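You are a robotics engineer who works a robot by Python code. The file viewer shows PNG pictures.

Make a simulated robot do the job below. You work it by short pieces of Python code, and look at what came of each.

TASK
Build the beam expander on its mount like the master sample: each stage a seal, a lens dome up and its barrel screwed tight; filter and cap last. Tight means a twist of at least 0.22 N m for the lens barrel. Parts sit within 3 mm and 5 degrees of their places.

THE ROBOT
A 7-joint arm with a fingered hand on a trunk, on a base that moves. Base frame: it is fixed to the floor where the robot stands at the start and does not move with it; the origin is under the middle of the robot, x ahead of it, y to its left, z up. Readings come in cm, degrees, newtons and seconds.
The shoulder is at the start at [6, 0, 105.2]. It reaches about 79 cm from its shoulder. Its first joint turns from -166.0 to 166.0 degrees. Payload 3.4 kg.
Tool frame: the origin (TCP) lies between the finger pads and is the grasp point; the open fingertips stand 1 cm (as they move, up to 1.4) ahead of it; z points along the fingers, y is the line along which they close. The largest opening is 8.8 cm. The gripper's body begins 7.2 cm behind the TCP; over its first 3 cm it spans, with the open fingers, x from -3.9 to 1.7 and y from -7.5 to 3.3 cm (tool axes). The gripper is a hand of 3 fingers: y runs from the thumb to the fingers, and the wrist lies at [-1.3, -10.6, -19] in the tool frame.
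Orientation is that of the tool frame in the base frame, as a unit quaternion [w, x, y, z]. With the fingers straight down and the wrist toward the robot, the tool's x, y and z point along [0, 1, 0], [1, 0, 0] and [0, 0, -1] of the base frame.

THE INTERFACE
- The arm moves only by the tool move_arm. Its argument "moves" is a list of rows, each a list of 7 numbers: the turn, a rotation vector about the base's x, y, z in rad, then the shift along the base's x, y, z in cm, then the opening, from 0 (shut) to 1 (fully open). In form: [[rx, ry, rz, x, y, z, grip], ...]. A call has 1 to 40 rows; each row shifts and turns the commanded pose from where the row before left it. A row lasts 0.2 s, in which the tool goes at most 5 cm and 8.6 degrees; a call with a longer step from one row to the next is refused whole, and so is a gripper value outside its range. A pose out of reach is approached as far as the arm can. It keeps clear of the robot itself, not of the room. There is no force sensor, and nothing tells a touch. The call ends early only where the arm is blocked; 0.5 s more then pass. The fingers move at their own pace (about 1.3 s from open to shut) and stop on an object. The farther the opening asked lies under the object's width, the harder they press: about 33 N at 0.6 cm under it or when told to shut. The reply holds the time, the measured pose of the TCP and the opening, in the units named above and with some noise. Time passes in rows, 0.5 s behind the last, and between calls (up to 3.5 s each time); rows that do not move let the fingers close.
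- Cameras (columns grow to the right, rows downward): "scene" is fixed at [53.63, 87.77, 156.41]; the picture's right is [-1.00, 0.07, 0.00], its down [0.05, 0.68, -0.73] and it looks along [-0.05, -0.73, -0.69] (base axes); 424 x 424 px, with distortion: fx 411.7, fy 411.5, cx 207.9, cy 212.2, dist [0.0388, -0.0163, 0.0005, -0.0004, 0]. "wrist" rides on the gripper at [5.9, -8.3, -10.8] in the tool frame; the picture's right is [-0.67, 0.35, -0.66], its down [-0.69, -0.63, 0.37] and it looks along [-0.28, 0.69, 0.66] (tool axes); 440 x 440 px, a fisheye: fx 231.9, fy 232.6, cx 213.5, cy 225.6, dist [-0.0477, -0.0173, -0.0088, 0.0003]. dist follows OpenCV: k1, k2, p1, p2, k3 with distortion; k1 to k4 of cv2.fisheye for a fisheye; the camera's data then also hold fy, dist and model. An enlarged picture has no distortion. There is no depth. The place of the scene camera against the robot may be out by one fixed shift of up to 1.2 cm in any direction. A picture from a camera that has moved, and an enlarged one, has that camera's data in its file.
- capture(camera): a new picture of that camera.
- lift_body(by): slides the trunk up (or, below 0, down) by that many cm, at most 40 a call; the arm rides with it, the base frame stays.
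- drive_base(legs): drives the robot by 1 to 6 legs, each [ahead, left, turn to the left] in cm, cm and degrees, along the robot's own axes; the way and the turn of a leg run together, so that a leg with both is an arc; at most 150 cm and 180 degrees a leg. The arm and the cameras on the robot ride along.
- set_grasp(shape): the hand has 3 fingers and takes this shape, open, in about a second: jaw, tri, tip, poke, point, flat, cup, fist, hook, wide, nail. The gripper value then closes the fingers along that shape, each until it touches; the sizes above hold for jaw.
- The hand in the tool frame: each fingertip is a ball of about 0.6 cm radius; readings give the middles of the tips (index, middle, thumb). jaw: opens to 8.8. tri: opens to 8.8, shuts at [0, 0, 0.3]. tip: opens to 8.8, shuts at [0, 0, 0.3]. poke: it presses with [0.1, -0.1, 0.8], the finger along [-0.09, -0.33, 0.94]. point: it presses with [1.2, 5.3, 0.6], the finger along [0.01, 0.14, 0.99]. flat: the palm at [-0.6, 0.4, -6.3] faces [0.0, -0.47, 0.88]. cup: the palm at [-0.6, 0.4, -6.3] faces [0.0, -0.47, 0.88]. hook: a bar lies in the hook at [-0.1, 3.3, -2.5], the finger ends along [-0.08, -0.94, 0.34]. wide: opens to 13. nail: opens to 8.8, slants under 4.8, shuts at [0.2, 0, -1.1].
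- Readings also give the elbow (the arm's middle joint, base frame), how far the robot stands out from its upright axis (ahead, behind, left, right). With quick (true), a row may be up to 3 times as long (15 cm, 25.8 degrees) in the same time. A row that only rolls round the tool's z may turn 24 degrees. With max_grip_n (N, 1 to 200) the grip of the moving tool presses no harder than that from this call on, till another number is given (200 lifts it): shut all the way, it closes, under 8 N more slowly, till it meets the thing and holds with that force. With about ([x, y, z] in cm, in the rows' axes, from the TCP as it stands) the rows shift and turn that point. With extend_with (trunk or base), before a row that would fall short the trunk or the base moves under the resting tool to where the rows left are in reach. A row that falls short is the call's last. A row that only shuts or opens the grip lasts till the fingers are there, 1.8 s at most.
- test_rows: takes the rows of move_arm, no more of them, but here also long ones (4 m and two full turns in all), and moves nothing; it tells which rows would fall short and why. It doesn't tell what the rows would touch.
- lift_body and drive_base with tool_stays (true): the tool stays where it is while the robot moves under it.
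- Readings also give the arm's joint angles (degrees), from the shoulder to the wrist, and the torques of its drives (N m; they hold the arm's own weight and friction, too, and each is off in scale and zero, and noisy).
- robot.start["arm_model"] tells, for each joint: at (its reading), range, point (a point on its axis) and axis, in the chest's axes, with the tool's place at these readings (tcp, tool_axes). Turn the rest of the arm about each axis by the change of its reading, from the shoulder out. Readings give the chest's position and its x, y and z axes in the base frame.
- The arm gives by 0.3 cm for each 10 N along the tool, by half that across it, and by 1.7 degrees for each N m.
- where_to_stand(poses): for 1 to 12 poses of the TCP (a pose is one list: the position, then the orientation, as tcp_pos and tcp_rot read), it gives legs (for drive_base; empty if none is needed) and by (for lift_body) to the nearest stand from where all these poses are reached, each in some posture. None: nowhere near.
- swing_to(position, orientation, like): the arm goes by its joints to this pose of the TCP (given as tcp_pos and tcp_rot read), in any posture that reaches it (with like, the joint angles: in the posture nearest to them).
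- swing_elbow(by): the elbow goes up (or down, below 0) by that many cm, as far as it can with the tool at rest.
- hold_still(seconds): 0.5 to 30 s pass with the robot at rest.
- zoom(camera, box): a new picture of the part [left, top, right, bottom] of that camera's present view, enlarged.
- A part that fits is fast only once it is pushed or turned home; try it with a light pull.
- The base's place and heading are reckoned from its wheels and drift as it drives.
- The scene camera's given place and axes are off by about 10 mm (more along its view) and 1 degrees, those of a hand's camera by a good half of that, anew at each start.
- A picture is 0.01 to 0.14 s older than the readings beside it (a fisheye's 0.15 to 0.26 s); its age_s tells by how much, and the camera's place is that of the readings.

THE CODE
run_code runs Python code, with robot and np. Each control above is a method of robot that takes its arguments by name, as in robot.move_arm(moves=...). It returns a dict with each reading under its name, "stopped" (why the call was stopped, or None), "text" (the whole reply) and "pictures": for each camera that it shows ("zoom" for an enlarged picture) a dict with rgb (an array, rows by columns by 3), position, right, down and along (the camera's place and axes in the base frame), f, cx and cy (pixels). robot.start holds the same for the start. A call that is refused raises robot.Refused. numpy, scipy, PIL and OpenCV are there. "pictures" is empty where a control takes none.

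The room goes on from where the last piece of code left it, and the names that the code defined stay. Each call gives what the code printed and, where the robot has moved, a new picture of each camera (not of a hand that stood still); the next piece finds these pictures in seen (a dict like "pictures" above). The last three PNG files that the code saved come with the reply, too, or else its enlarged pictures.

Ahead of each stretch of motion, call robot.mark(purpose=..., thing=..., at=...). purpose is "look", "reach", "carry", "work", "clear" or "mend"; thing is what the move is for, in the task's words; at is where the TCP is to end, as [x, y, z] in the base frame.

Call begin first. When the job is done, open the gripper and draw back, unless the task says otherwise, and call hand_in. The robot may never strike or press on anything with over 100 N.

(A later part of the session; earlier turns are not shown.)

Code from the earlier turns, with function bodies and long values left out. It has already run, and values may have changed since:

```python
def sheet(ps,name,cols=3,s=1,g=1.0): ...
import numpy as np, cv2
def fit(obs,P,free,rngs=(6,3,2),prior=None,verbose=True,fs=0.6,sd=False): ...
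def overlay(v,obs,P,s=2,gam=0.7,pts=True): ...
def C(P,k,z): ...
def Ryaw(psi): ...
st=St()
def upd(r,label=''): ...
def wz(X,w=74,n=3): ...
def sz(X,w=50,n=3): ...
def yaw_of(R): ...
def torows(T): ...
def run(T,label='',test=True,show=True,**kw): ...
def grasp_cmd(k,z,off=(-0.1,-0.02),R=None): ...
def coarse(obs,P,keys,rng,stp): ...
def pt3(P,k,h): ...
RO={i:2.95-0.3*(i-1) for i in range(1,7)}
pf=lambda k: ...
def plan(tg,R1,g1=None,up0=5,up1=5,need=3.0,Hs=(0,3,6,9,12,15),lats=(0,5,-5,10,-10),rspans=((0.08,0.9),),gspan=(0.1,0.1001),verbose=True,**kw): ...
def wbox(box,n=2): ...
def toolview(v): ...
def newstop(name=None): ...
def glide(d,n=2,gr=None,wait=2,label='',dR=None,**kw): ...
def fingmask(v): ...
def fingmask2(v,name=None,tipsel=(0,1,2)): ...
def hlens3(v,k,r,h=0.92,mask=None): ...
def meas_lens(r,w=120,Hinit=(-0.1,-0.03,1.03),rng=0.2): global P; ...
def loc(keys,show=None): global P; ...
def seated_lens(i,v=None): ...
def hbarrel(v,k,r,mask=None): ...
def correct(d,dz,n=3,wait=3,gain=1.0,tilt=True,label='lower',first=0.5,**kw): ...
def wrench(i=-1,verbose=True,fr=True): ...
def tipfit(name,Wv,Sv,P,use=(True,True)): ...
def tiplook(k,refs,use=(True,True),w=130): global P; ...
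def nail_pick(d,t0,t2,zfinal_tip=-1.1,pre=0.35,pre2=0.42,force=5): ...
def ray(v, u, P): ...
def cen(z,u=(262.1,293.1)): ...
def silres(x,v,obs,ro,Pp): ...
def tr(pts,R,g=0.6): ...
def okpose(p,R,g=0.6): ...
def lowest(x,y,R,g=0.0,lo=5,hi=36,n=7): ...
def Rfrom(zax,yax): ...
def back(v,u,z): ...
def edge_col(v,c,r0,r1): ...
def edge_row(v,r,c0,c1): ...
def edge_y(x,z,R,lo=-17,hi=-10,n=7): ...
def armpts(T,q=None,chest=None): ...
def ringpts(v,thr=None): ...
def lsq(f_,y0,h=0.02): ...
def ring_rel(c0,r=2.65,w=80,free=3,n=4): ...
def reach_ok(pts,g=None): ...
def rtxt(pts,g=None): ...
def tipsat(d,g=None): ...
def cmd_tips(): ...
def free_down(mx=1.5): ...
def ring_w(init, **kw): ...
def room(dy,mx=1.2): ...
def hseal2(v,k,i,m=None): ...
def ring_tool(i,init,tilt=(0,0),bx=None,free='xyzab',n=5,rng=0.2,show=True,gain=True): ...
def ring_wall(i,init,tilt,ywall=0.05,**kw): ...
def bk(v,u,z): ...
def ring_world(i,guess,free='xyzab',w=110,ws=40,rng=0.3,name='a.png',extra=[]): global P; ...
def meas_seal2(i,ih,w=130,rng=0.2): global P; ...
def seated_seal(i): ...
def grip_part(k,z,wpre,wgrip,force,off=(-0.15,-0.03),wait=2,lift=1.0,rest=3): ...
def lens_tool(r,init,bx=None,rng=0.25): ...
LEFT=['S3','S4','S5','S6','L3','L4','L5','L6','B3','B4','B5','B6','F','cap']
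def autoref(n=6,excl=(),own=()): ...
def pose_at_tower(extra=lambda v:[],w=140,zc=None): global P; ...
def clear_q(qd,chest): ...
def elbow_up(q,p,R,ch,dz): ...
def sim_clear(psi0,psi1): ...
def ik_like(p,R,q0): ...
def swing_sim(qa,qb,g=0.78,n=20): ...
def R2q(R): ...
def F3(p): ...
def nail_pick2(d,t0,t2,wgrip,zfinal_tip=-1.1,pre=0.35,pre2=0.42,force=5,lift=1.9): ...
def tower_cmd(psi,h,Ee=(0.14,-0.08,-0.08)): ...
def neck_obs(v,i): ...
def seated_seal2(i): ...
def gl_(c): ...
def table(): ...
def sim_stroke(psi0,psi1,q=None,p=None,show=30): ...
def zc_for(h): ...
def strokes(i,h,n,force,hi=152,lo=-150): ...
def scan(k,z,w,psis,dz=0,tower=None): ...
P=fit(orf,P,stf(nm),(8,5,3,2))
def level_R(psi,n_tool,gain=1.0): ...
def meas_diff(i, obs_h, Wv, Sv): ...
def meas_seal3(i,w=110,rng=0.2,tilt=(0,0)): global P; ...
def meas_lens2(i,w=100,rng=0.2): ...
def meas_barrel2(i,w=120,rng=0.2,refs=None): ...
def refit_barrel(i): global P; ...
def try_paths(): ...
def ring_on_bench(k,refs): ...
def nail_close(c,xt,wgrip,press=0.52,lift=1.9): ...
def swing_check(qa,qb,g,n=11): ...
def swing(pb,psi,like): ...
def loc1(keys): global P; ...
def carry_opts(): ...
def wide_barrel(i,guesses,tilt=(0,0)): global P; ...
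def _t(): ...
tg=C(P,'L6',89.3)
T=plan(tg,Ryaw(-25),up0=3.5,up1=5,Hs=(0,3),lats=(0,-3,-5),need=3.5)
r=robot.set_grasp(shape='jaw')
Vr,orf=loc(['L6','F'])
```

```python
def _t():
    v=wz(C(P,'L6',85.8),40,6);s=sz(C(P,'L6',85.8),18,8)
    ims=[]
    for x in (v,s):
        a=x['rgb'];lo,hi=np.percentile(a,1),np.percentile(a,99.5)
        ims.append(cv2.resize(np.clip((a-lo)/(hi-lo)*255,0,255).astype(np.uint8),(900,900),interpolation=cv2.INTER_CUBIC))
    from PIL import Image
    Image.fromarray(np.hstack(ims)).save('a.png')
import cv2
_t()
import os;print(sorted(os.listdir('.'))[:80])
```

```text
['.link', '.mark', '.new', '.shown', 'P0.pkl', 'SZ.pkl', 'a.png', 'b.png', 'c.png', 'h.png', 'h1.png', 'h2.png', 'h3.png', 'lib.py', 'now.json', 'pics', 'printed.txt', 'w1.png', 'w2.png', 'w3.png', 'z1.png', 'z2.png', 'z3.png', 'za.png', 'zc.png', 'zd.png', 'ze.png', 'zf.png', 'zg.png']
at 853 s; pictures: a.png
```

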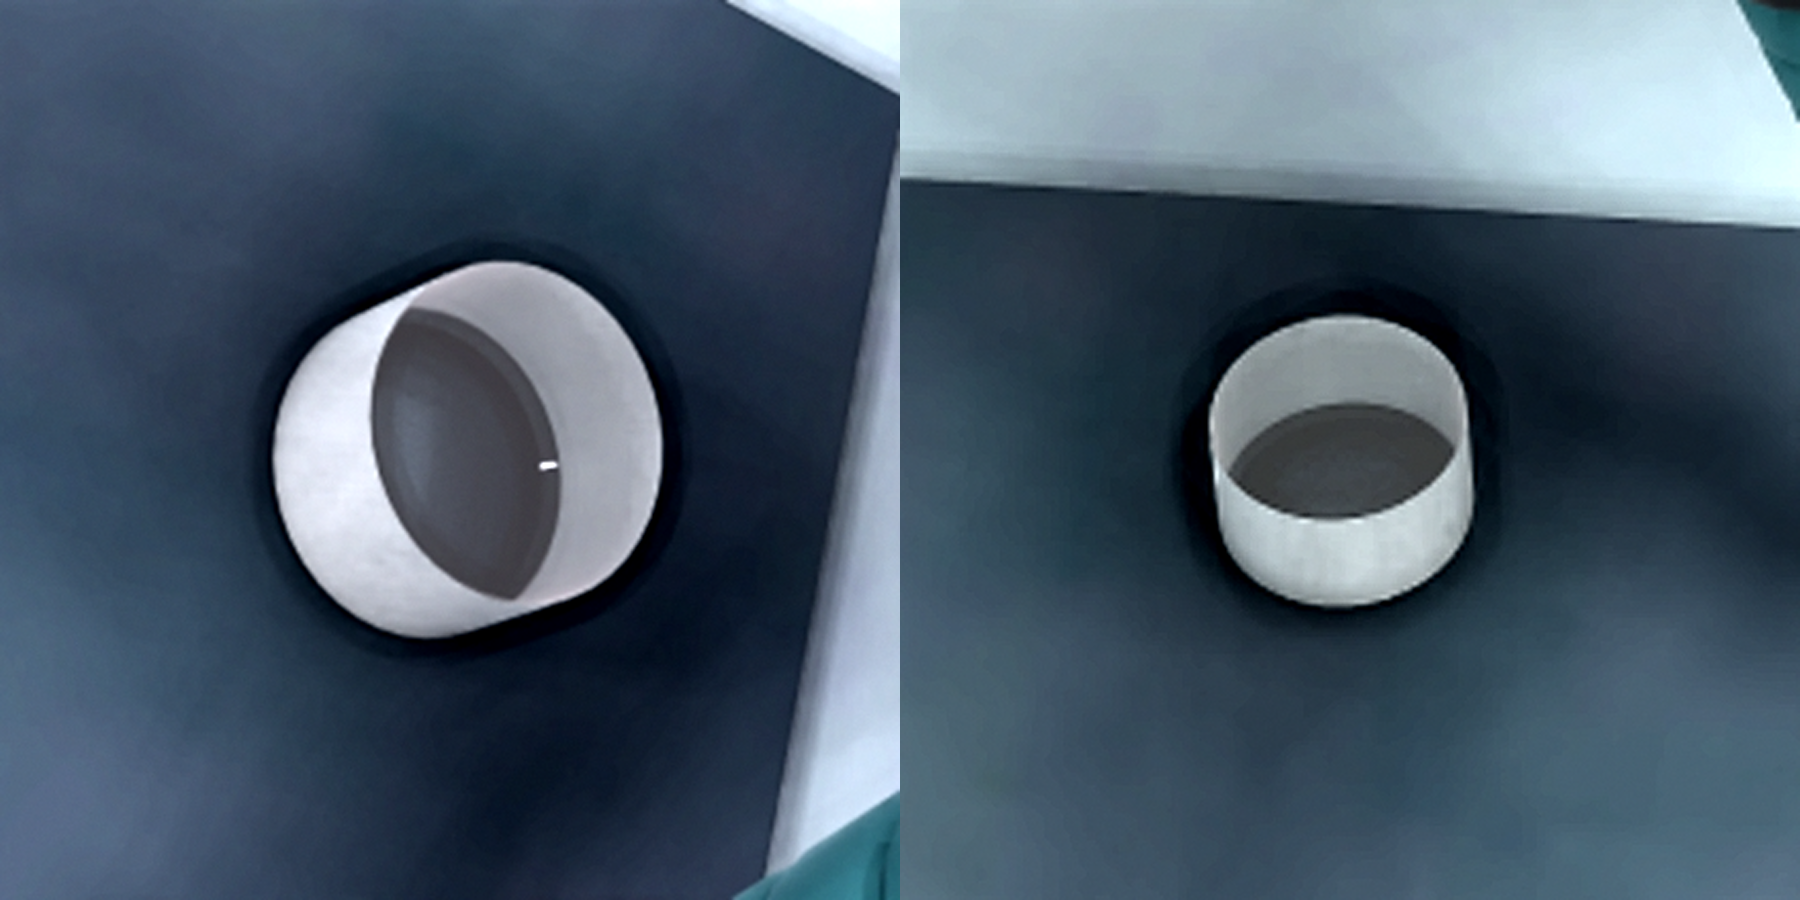

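```python
robot.mark(purpose='reach',thing='lens 6',at=F3(grasp_cmd('L6',86.33,(-0.14,-0.08))))
grip_part('L6',86.33,3.3,1.0,5,off=(-0.14,-0.08));st.held=0.85
c=lens_tool(0.85,(-0.15,-0.08,1.02));sheet([lens_tool.img],'a.png',1)
```

```text
at [56.91 30.6  86.41] w 2.97
grip L6 t 858.3 tcp [56.95 30.68 87.53] err [-0.01 -0.11  0.07] rot err [-0.22  0.13 -0.07] w 1.12 tips [[0.52, 0.97, 0.31], [-1.0, 1.04, 0.25], [0.0, -1.35, 0.21]] q [-12.8, 32.1, 28.7, 106.6, -70.8, 49.8, 111.8] tq [0.45, -6.55, 0.16, -4.47, -0.46, 0.16, 0.0]
lens bottom in tool [-0.236 -0.085  1.098] tilt 1.56 -0.96
at 858 s; pictures: scene, wrist, a.png
```

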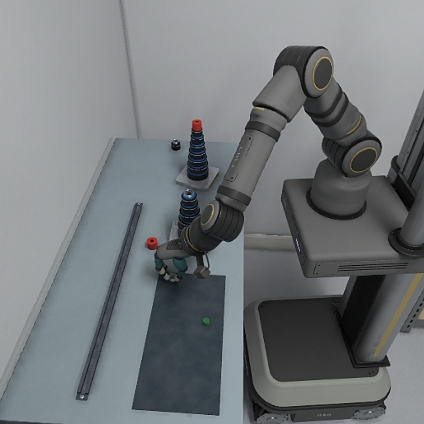

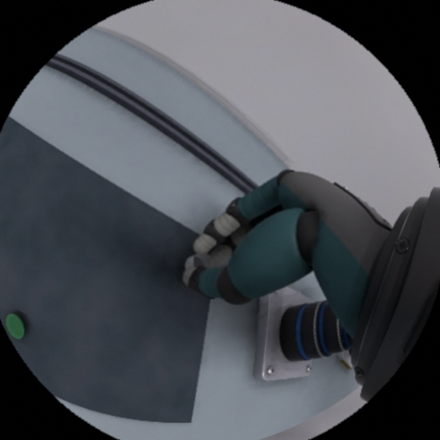

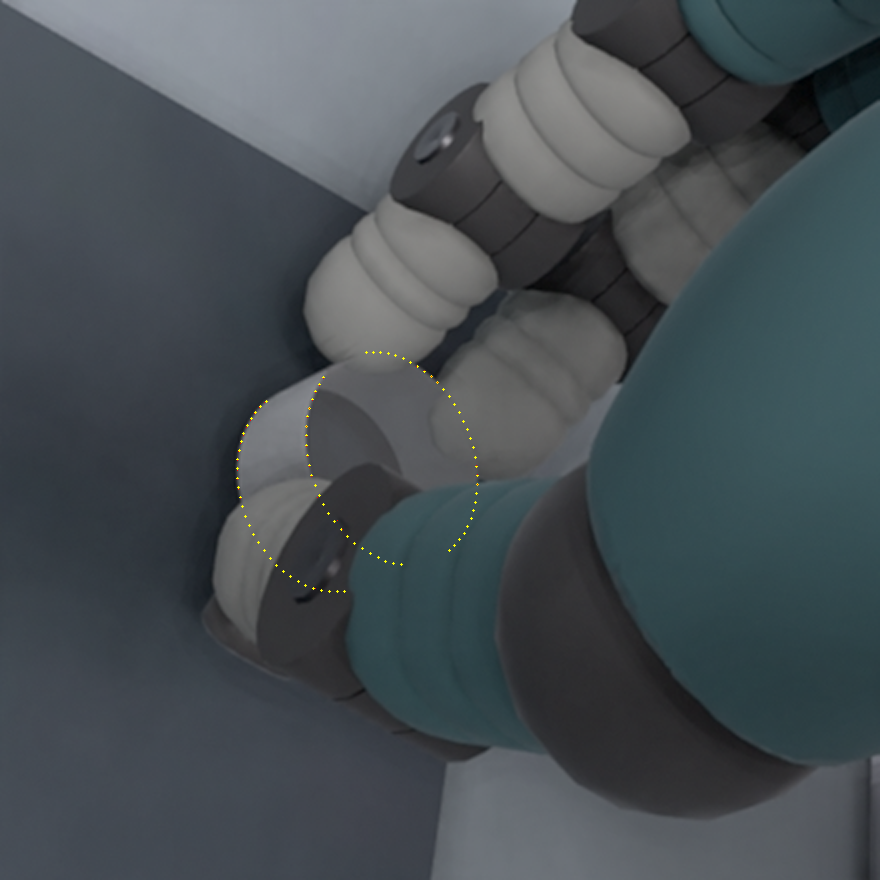

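```python
st.inhand=c.copy();LEFT.remove('L6');REF=['cap','F']
tg=tower_cmd(10,0.45,(0.08,0.10,-0.03));print(tg)
T=plan(tg,Ryaw(10),up0=6,up1=2.5,Hs=(0,1.5,3,4.5),lats=(0,),need=3.5,vmax=3.6,acc=0.8,v0=0.5,v1=0.3)
for p,R,g_ in T: print(p.round(1),round(yaw_of(R)))
assert plan.clear>3
robot.mark(purpose='carry',thing='lens 6',at=F3(tg))
r=run(T+[T[-1]]*3,'over tower');st.psi=10
d2=meas_lens2(6,80)
```

```text
[ 52.532  17.584 101.303]
plan rows 12 H,lat,rs (1.5, 0, (0.08, 0.9)) {'master': 19.7, 'tower': 5.3, 'wall': 21.6, 'reach': 39.9, 'j6': 26.2, 'elz': 126.0} {'master': (11, 11), 'wall': (0, 5), 'tower': (7, 2)} [  9. -12.  17. 129.  10.  26.  -8.]
[57.  30.8 88.3] -25
[57.  30.8 90. ] -25
[56.9 30.7 92.4] -23
[56.8 30.5 95.6] -18
[56.6 29.7 99. ] -13
[ 56.1  28.1 102.1] -6
[ 55.2  25.5 104.3] 0
[ 54.1  22.3 105.2] 5
[ 53.2  19.5 104.8] 9
[ 52.6  17.9 103.4] 10
[ 52.5  17.6 102. ] 10
[ 52.5  17.6 101.3] 10
over tower t 861.4 tcp [ 52.58  17.5  101.42] err [ 0.05 -0.08  0.12] rot err [-0.15 -0.18 -0.43] w 0.88 tips [[0.41, 1.01, 0.37], [-0.89, 1.1, 0.45], [0.04, -1.37, 0.25]] q [8.0, -11.7, 15.8, 128.1, 8.2, 26.3, -7.3] tq [0.38, -3.09, -1.28, -5.91, 0.0, -0.37, -0.03]
n 177 med|r| 0.10 out 0%
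tool [ 52.644  17.557 101.322] true-cmd [ 0.112 -0.027  0.019] tilt [-0.111 -0.091 -0.404]
n 87 med|r| 0.36 out 5%
rim bottom from neck top [-0.045 -0.125  0.519] tilt 0.9 0.88 in tool [-0.22  -0.16   1.078] sd [0.007, 0.007, 0.008, 0.505, 0.29]
top barrel as seen here [ 0.017 -0.007 -0.034]
differential [-0.062 -0.119  0.553]
at 861 s; pictures: scene, wrist, a.png
```

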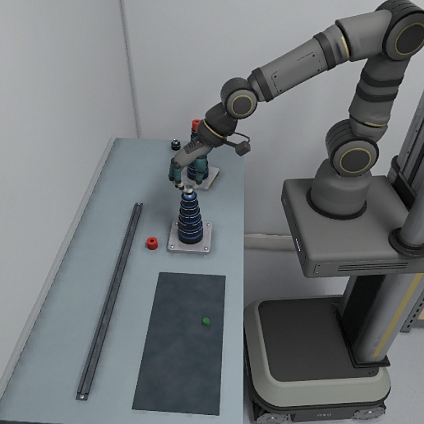

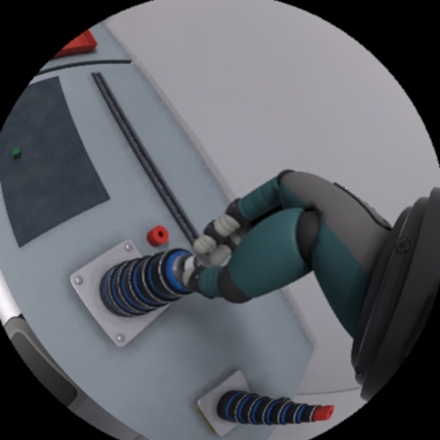

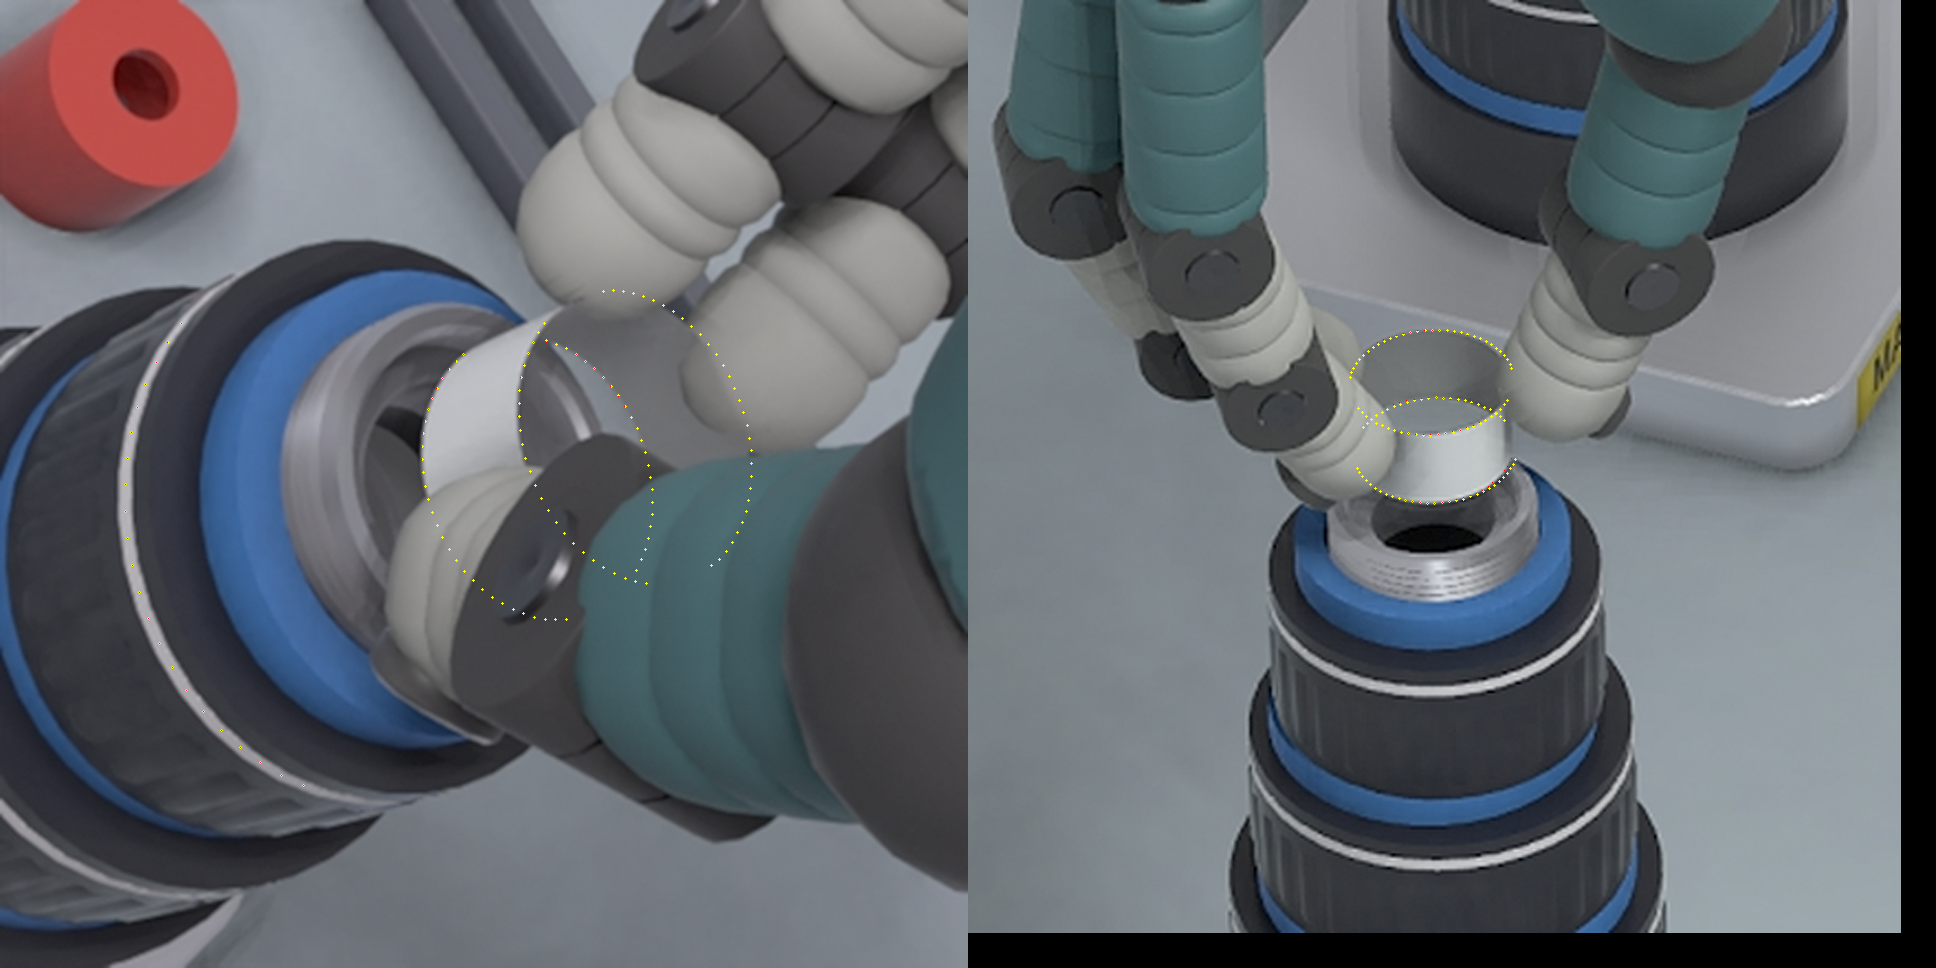

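```python
robot.mark(purpose='carry',thing='lens 6',at=F3(st.cp+[0.05,0.12,-0.46]))
correct(np.array([-0.06,-0.115,0.53]),0.07-0.53,gain=0.6)
d2=meas_lens2(6,80,rng=0.1)
```

```text
lower t 862.7 tcp [ 52.57  17.58 100.81] err [-0.01 -0.11 -0.04] rot err [-0.05 -0.31 -0.35] w 0.87 tips [[0.37, 1.06, 0.43], [-0.89, 1.1, 0.45], [0.04, -1.37, 0.25]] q [7.3, -11.5, 15.2, 129.2, 9.7, 24.3, -8.3] tq [0.47, -2.75, -1.08, -5.76, -0.01, -0.46, 0.0]
n 177 med|r| 0.09 out 0%
tool [ 52.681  17.684 100.83 ] true-cmd [ 0.099 -0.005 -0.016] tilt [ 0.111 -0.154 -0.388]
n 87 med|r| 0.20 out 2%
rim bottom from neck top [ 0.064 -0.014 -0.062] tilt -0.98 0.03 in tool [-0.26  -0.106  1.164] sd [0.007, 0.006, 0.007, 0.461, 0.269]
top barrel as seen here [ 0.018 -0.007 -0.034]
differential [ 0.047 -0.007 -0.029]
at 863 s; pictures: scene, wrist, a.png
```

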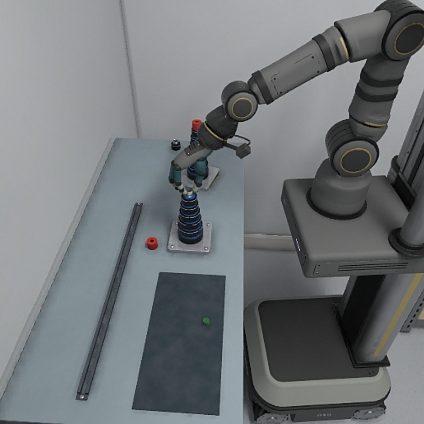

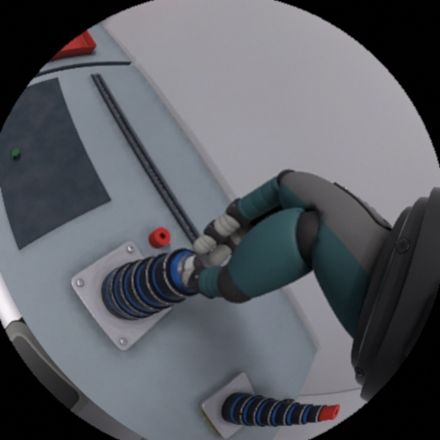

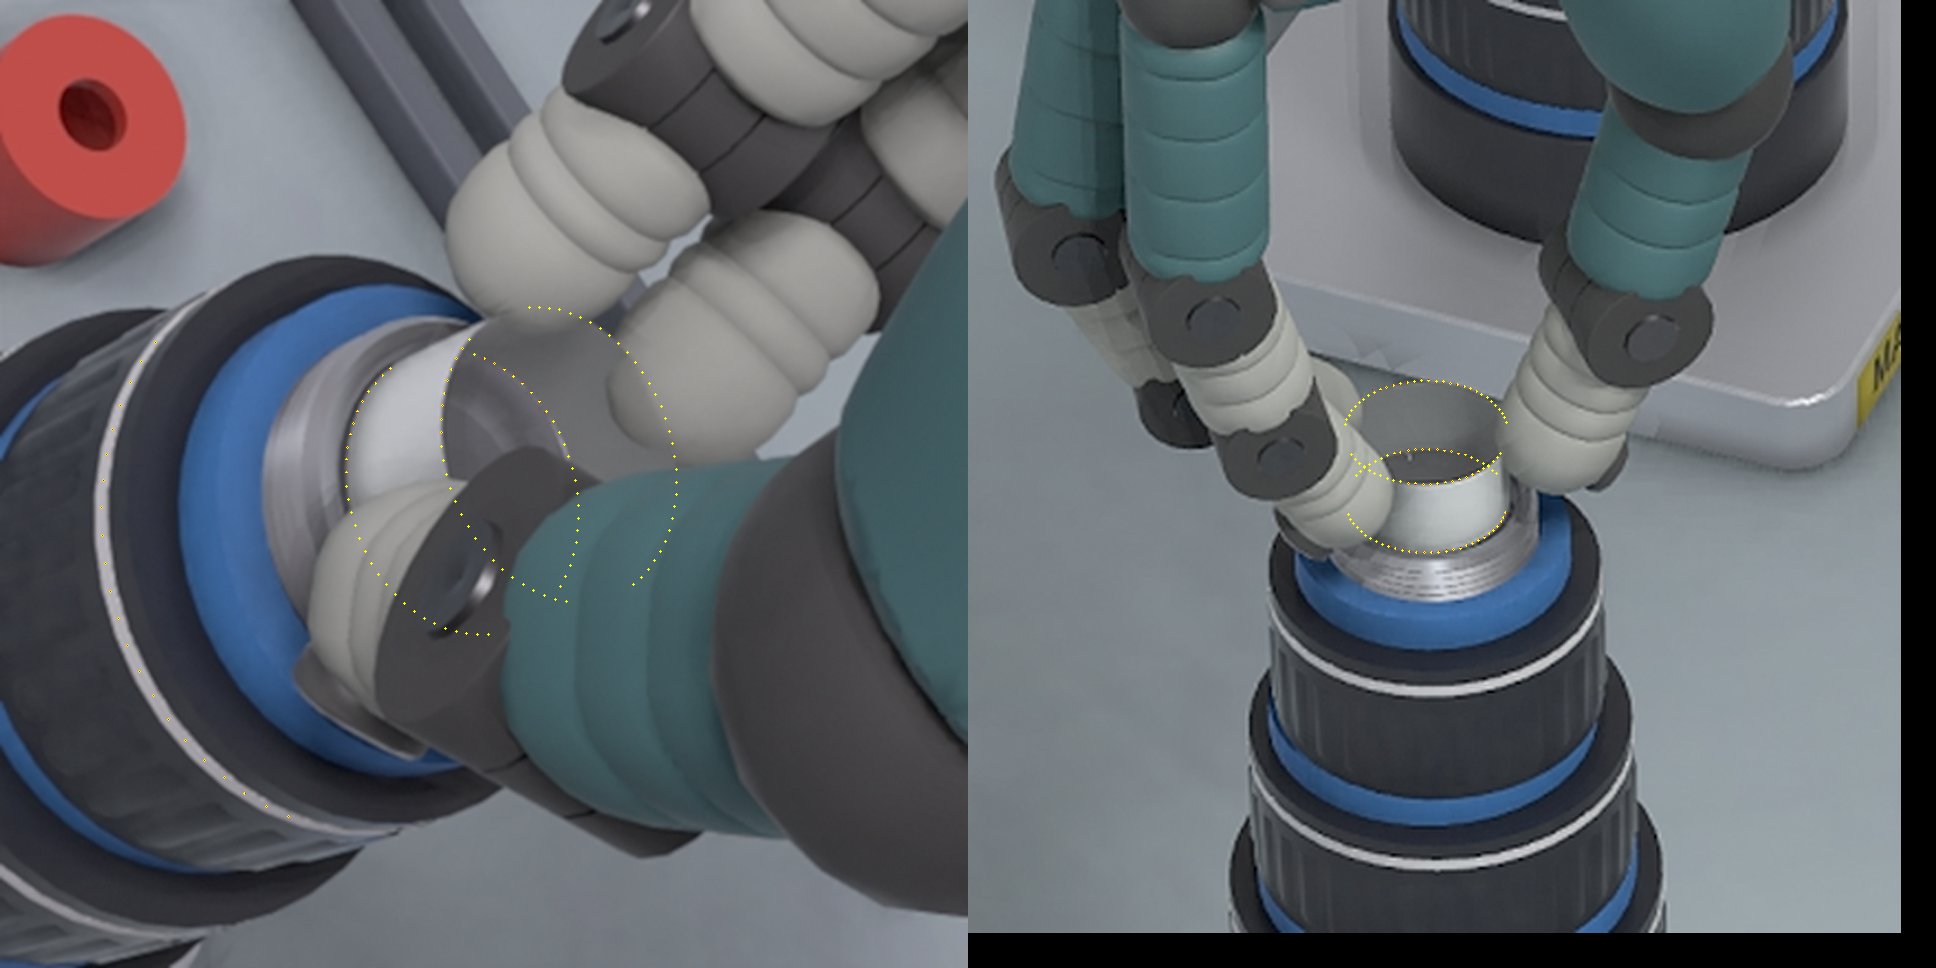

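```python
robot.mark(purpose='carry',thing='lens 6',at=F3(st.cp+[-0.04,0.01,-0.2]))
correct(np.array([0.04,-0.01,0]),-0.2,tilt=False,first=0.34)
d2=meas_lens2(6,80,rng=0.1);wrench()
```

```text
lower t 864.0 tcp [ 52.53  17.67 100.79] err [-0.01 -0.03  0.14] rot err [-0.05 -0.31 -0.35] w 0.87 tips [[0.37, 1.06, 0.43], [-0.89, 1.1, 0.45], [0.04, -1.37, 0.25]] q [7.3, -11.5, 15.4, 129.4, 9.6, 24.1, -8.2] tq [0.27, -2.78, -1.08, -5.63, 0.04, -0.43, 0.02]
n 178 med|r| 0.11 out 0%
tool [ 52.616  17.744 100.737] true-cmd [0.074 0.044 0.091] tilt [ 0.052 -0.181 -0.403]
n 65 med|r| 0.23 out 12%
rim bottom from neck top [ 0.    -0.012 -0.117] tilt 1.44 -3.48 in tool [-0.315 -0.114  1.126] sd [0.009, 0.009, 0.01, 0.691, 0.453]
top barrel as seen here [ 0.014 -0.007 -0.027]
differential [-0.014 -0.005 -0.089]
269 lower excess [-0.11  0.36  0.   -0.07  0.03  0.06  0.03] F [ 0.1  0.2 -0.3] M [ 0.005  0.035 -0.021] sd [0.59 0.36 0.59 0.07 0.08 0.07]
at 864 s; pictures: scene, wrist, a.png
```

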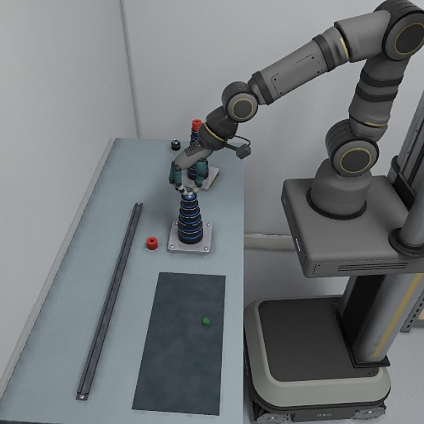

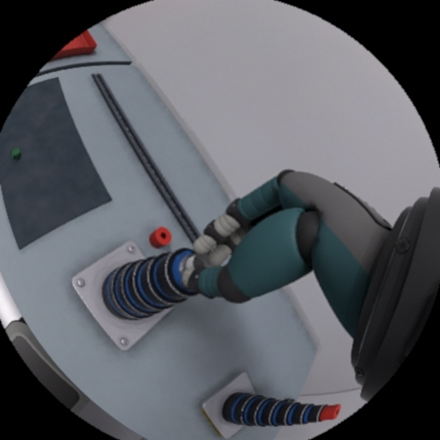

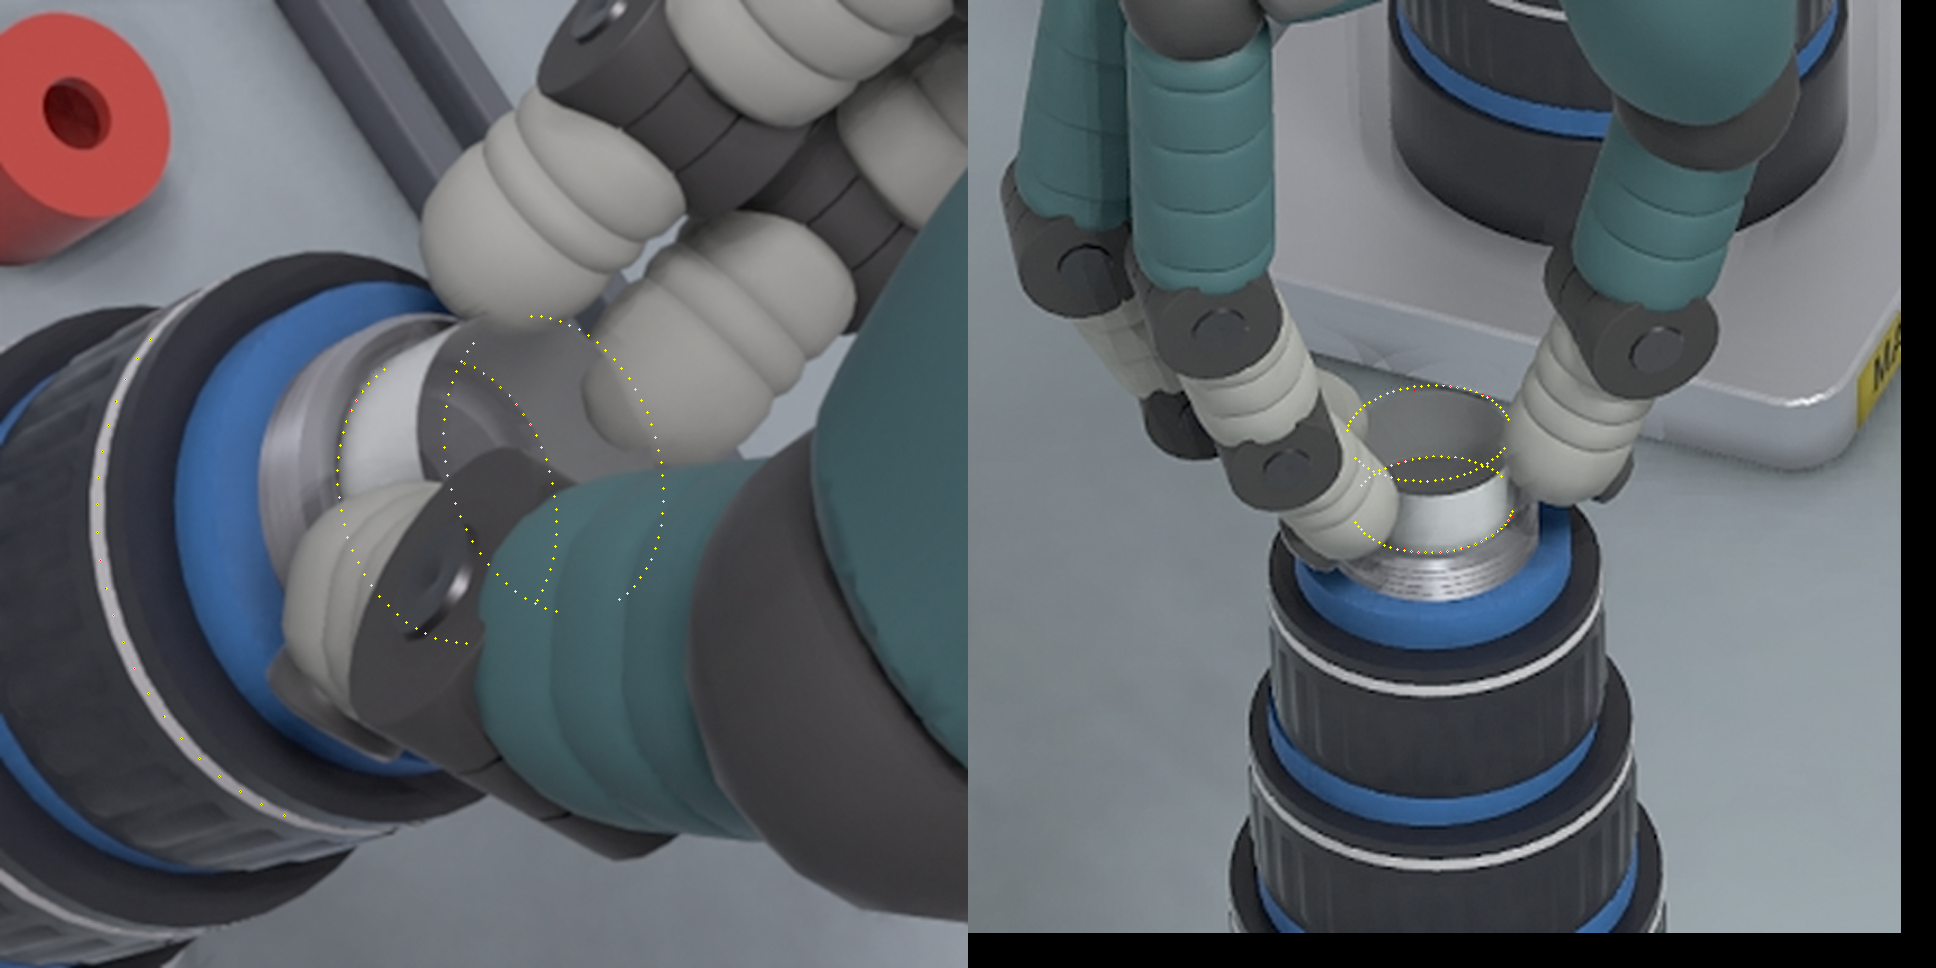

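```python
def lens_top(i,r=None,h=0.92,z0=-0.17):
    Wv,Sv=meas_lens.v[:2];r=RO[i]-0.6 if r is None else r
    Q=dict(P);Q.update(Hx=P['Tx'],Hy=P['Ty'],Hz=P['Tz']+0.85+z0,Ha=0,Hb=0)
    o=hlens3(Sv,'H',r,mask=fingmask2(Sv))[1:3]+hlens3(Wv,'H',r,mask=fingmask(Wv))[1:2]
    Q=coarse(o,Q,['Hx','Hy','Hz'],0.09,0.03);Q=fit(o,Q,['Hx','Hy','Hz'],(5,3,2),sd=True)
    print('from top edge',(pt3(Q,'H',0)-pt3(Q,'T',0.85)).round(3),Q['_sd'])
    sheet([overlay(v,o,Q,2.2) for v in (Wv,Sv)],'a.png',2)
lens_top(6)
```

```text
n 34 med|r| 0.34 out 21%
from top edge [-0.07   0.058 -0.105] {'Hx': 0.01228980335050536, 'Hy': 0.01067269611796082, 'Hz': 0.01445329861180663}
at 864 s; pictures: a.png
```

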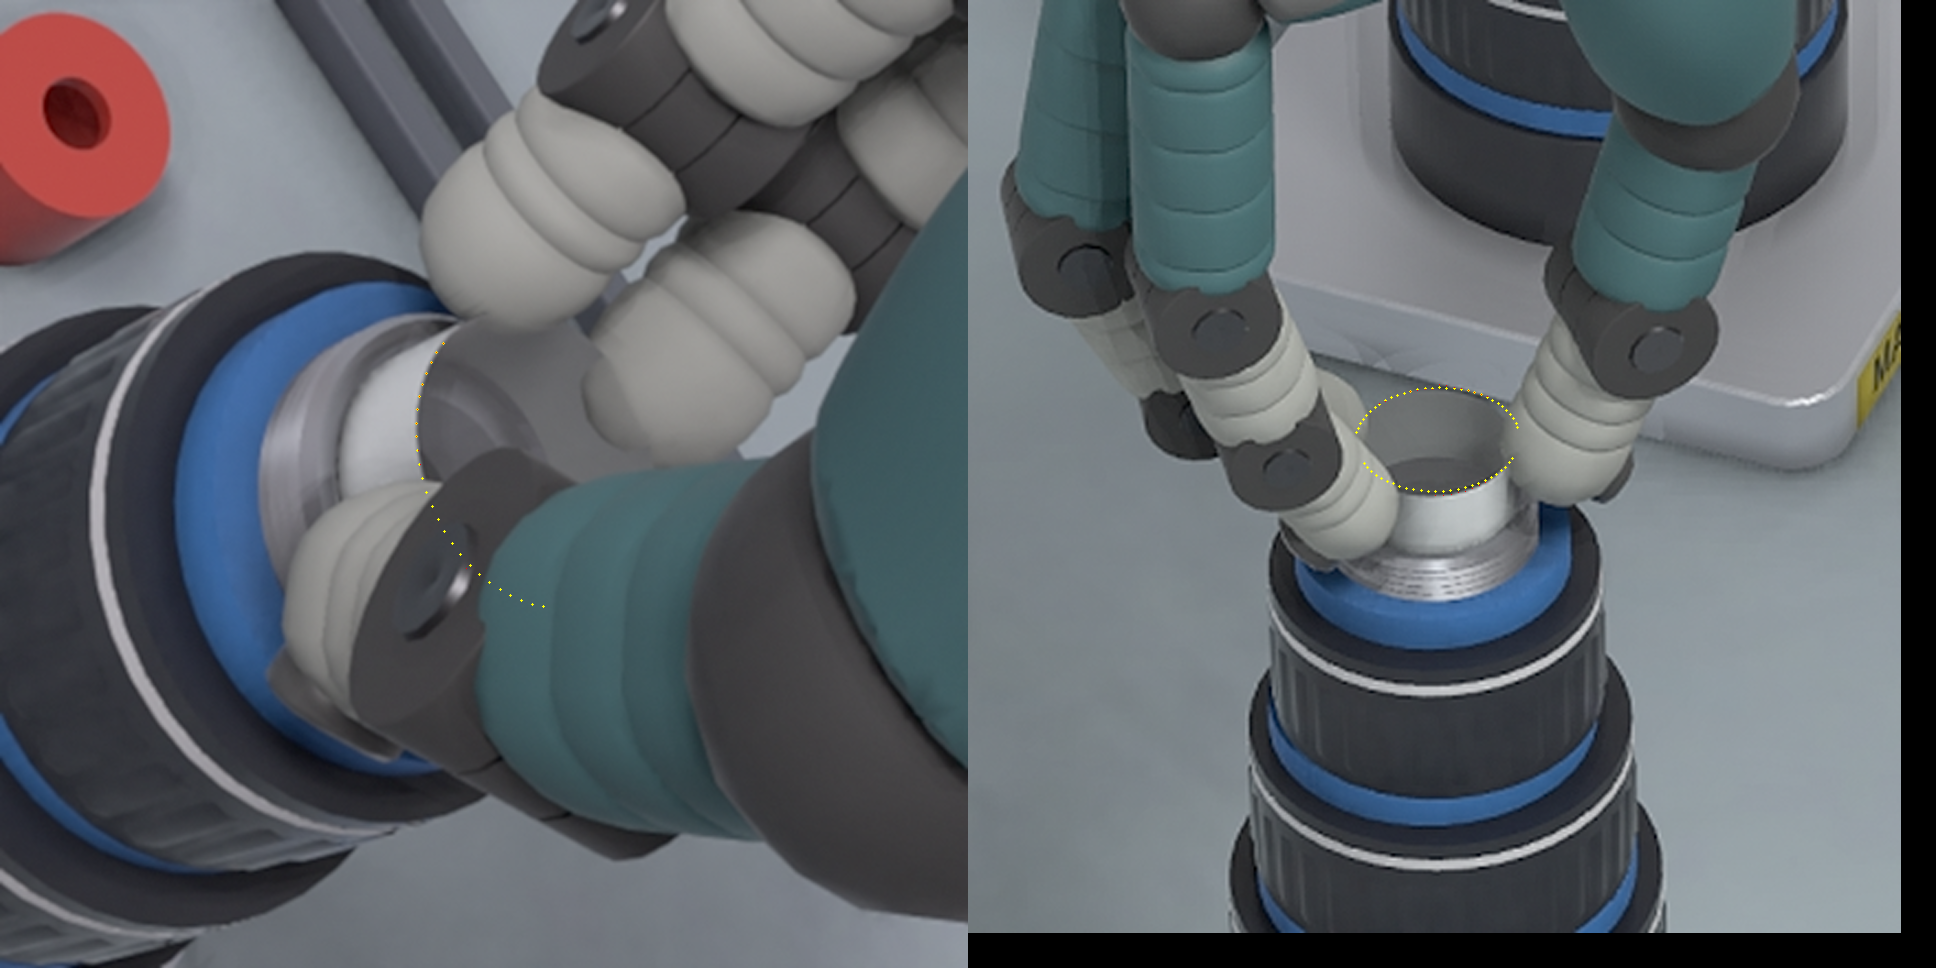

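```python
robot.mark(purpose='carry',thing='lens 6',at=F3(st.cp+[0.02,-0.03,-0.07]))
p=st.cp+np.array([0.02,-0.03,-0.07])
run([(p,st.cR,st.g)]*2,'lens home',test=False,show=False)
robot.mark(purpose='clear',thing='lens 6',at=F3(p))
run([(p,st.cR,3.0/8.8)]*2,'open',test=False,max_grip_n=20);st.held=0
newstop();sheet([seated_lens(6)],'a.png',1)
st.tower=P['Tz']+0.85+0.9
scan('B6',86.3,4.3,[0,15,30,45,60,75,90])
```

```text
open t 866.1 tcp [ 52.49  17.56 100.66] err [-0.07 -0.11  0.08] rot err [-0.05 -0.31 -0.35] w 3.01 tips [[0.55, 2.08, 0.39], [-0.91, 2.15, 0.29], [-0.07, -2.2, 0.19]] q [7.3, -11.3, 15.3, 129.5, 9.7, 23.8, -8.3] tq [0.34, -2.86, -1.19, -5.68, -0.02, -0.47, 0.0]
n 53 med|r| 0.07 out 2%
seated lens [ 0.005  0.    -0.233] tilt 0.22 0.09
B6 0 0.0 [ 55.  40.   8.  90.  45.  32. -85.] {'master': 5.4, 'tower': 29.9, 'wall': 15.2, 'reach': 45.3, 'j6': 32.1, 'elz': 122.8}
B6 15 0.0 [ 54.  45.   5.  82.  44.  45. -95.] {'master': 8.3, 'tower': 32.7, 'wall': 15.1, 'reach': 47.8, 'j6': 45.5, 'elz': 121.1}
B6 30 0.0 [  53.   51.    3.   71.   41.   59. -103.] {'master': 11.2, 'tower': 31.7, 'wall': 15.3, 'reach': 50.5, 'j6': 58.5, 'elz': 118.9}
B6 45 0.0 [  52.   58.    3.   58.   36.   72. -110.] {'master': 10.7, 'tower': 30.4, 'wall': 15.8, 'reach': 53.3, 'j6': 71.6, 'elz': 116.0}
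B6 60 0.0 [  51.   67.    3.   41.   32.   86. -116.] {'master': 9.7, 'tower': 28.6, 'wall': 16.6, 'reach': 55.9, 'j6': 85.7, 'elz': 112.0}
B6 75 0.029 [  48.   84.    1.   11.   31.  105. -120.] {'master': 9.0, 'tower': 26.1, 'wall': 15.6, 'reach': 58.3, 'j6': 100.4, 'elz': 104.5}
B6 90 0.085 [  46.   88.   -2.    4.   28.  114. -131.] {'master': 7.7, 'tower': 25.3, 'wall': 13.4, 'reach': 60.2, 'j6': 109.3, 'elz': 102.8}
at 866 s; pictures: scene, wrist, a.png
```

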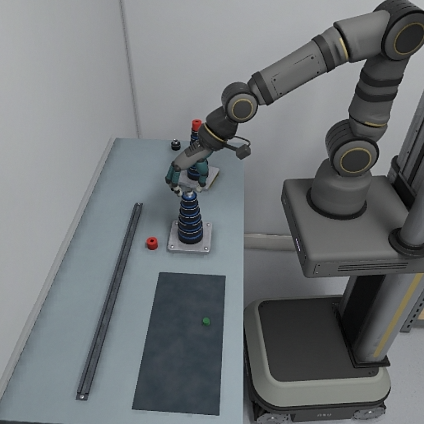

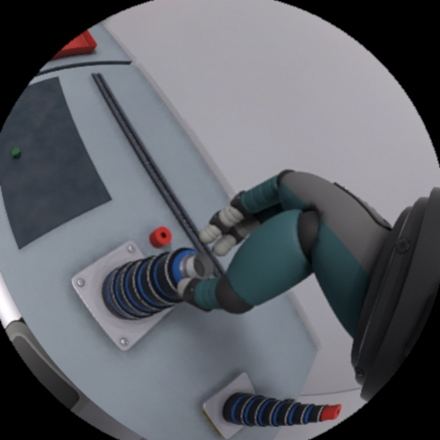

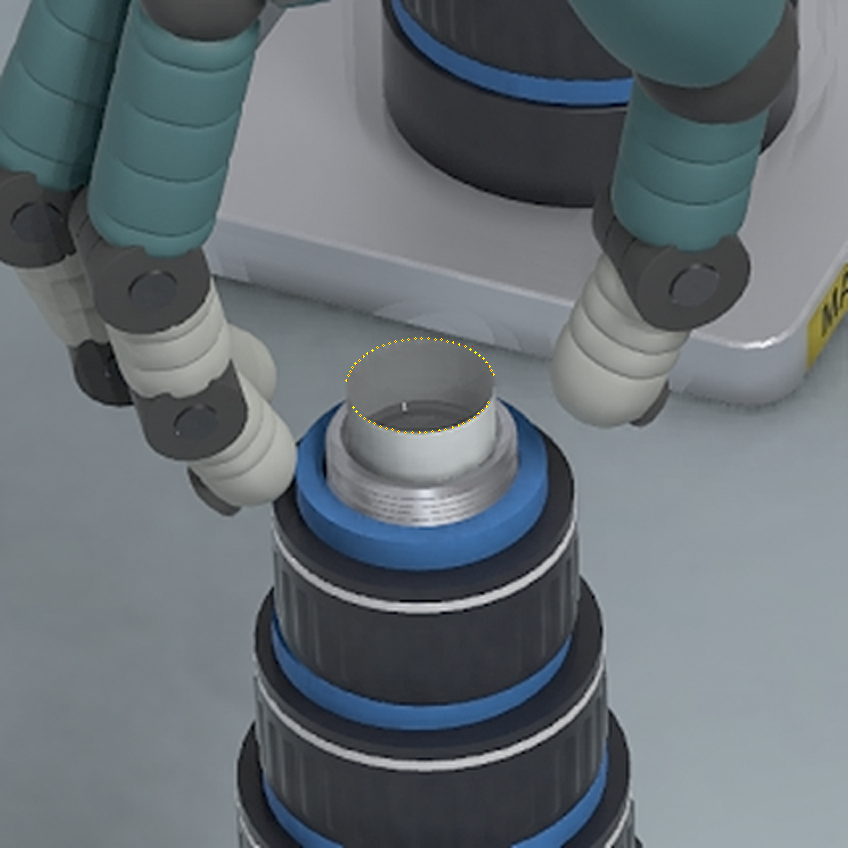

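```python
tg=C(P,'B6',89.6)
T=plan(tg,Ryaw(38),g1=4.3/8.8,up0=3.5,up1=6,Hs=(3,4.5,6,7.5),lats=(0,4,7),need=4.5)
for p,R,g_ in T: print(p.round(1),round(yaw_of(R)),round(g_*8.8,1))
assert plan.clear>4
robot.mark(purpose='reach',thing='lens barrel 6',at=F3(tg))
r=run(T+[T[-1]]*2,'hover B6',max_grip_n=20);st.psi=38
Vr,orf=loc1(['B6'])
sheet([overlay(Vr[k],orf,P,2) for k in Vr],'a.png',1)
```

```text
plan rows 16 H,lat,rs (3, 7, (0.08, 0.9)) {'master': 5.9, 'tower': 4.7, 'wall': 13.8, 'reach': 52.6, 'j6': 26.6, 'elz': 118.6} {'master': (7, 2), 'wall': (7, 6), 'tower': (2, 2)} [  43.   52.  -13.   64.   50.   73. -109.]
[ 52.6  17.6 101.9] 10 3.0
[ 53.   16.6 104. ] 10 3.0
[ 54.3  13.8 105.6] 11 4.3
[ 55.9  10.  106.5] 13 4.3
[ 57.5   6.2 106.9] 16 4.3
[ 58.7   2.2 107. ] 18 4.3
[ 59.4  -1.9 106.8] 22 4.3
[ 59.5  -6.1 106.3] 25 4.3
[ 59.  -10.1 105.4] 28 4.3
[ 58.  -14.1 104.3] 31 4.3
[ 57.1 -17.7 102.6] 34 4.3
[ 56.3 -20.7  99.7] 36 4.3
[ 55.9 -22.3  96. ] 38 4.3
[ 55.8 -22.7  92.8] 38 4.3
[ 55.8 -22.7  90.6] 38 4.3
[ 55.8 -22.7  89.6] 38 4.3
hover B6 t 870.5 tcp [ 55.8  -22.89  89.69] err [-0.   -0.17  0.09] rot err [ 0.1   0.21 -0.21] w 4.27 tips [[0.52, 2.72, 0.31], [-0.89, 2.79, 0.25], [0.01, -2.83, 0.25]] q [45.4, 52.0, -9.2, 63.1, 47.1, 72.0, -106.9] tq [-0.13, -9.28, -1.1, -4.86, 0.36, 0.13, -0.02]
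n 65 med|r| 0.21 out 3%
tool [ 55.815 -22.866  89.542] true-cmd [ 0.011 -0.147 -0.058] sd {'n169_t0': 0.015254050414946735, 'n169_t1': 0.003433066335881113, 'n169_t2': 0.025710343284463068}
at 870 s; pictures: scene, wrist, a.png
```

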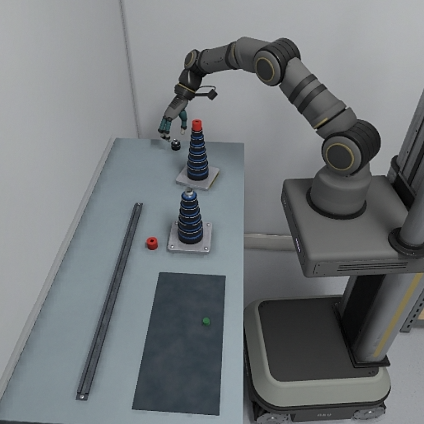

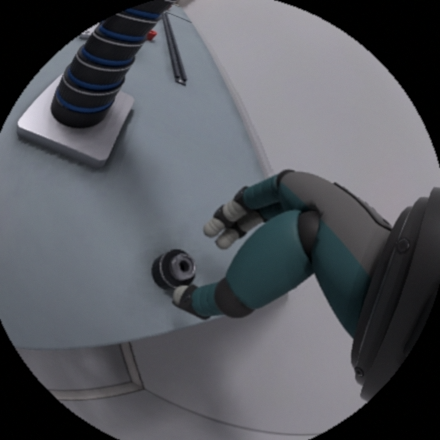

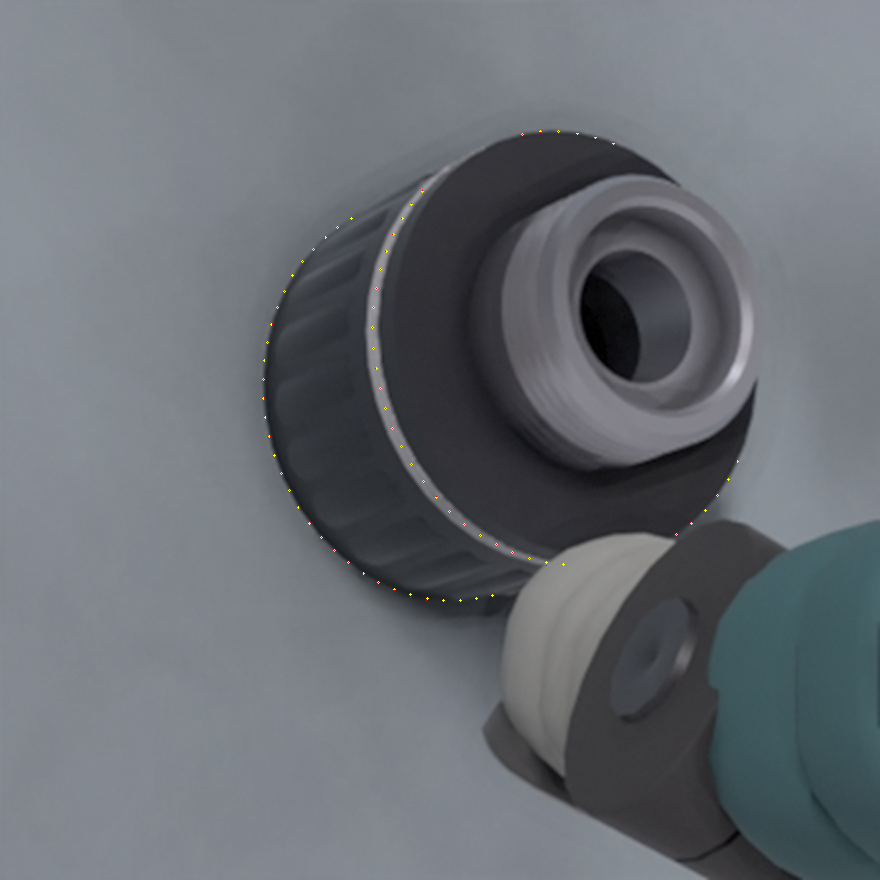

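```python
robot.mark(purpose='reach',thing='lens barrel 6',at=F3(grasp_cmd('B6',86.33,(-0.08,-0.05))))
grip_part('B6',86.33,4.3,2.2,6,off=(-0.08,-0.05),wait=1,rest=2);st.held=1.45
def _t():
    v=wbox([145,205,265,325],3);q=toolview(v);Pq=dict(P);o=hbarrel(q,'H',1.45,mask=fingmask(q))
    Pq.update(Hx=-0.1,Hy=0.05,Hz=-1.3,Ha=0,Hb=0);Pq=coarse(o,Pq,['Hx','Hy'],0.4,0.04)
    Pq=fit(o,Pq,['Hx','Hy','Ha','Hb'],(8,5,3,2),{'Ha':(0,1),'Hb':(0,1)},verbose=True);print('in hand',np.array([Pq[k] for k in pf('H')]))
    sheet([overlay(q,o,Pq,2)],'a.png',1);return Pq
Pq6=_t()
```

```text
at [ 55.84 -22.59  86.37] w 4.27
grip B6 t 874.7 tcp [ 55.75 -22.68  87.42] err [-0.03 -0.2   0.03] rot err [ 0.1   0.21 -0.21] w 2.45 tips [[0.54, 1.63, 0.31], [-1.03, 1.62, 0.26], [-0.04, -1.91, 0.21]] q [45.6, 53.7, -8.3, 64.4, 47.4, 69.5, -108.7] tq [0.54, -8.93, -1.01, -5.23, 0.39, 0.24, 0.0]
n 34 med|r| 0.05 out 3%
in hand [-0.153  0.144 -1.3   -0.038  0.017]
at 875 s; pictures: scene, wrist, a.png
```

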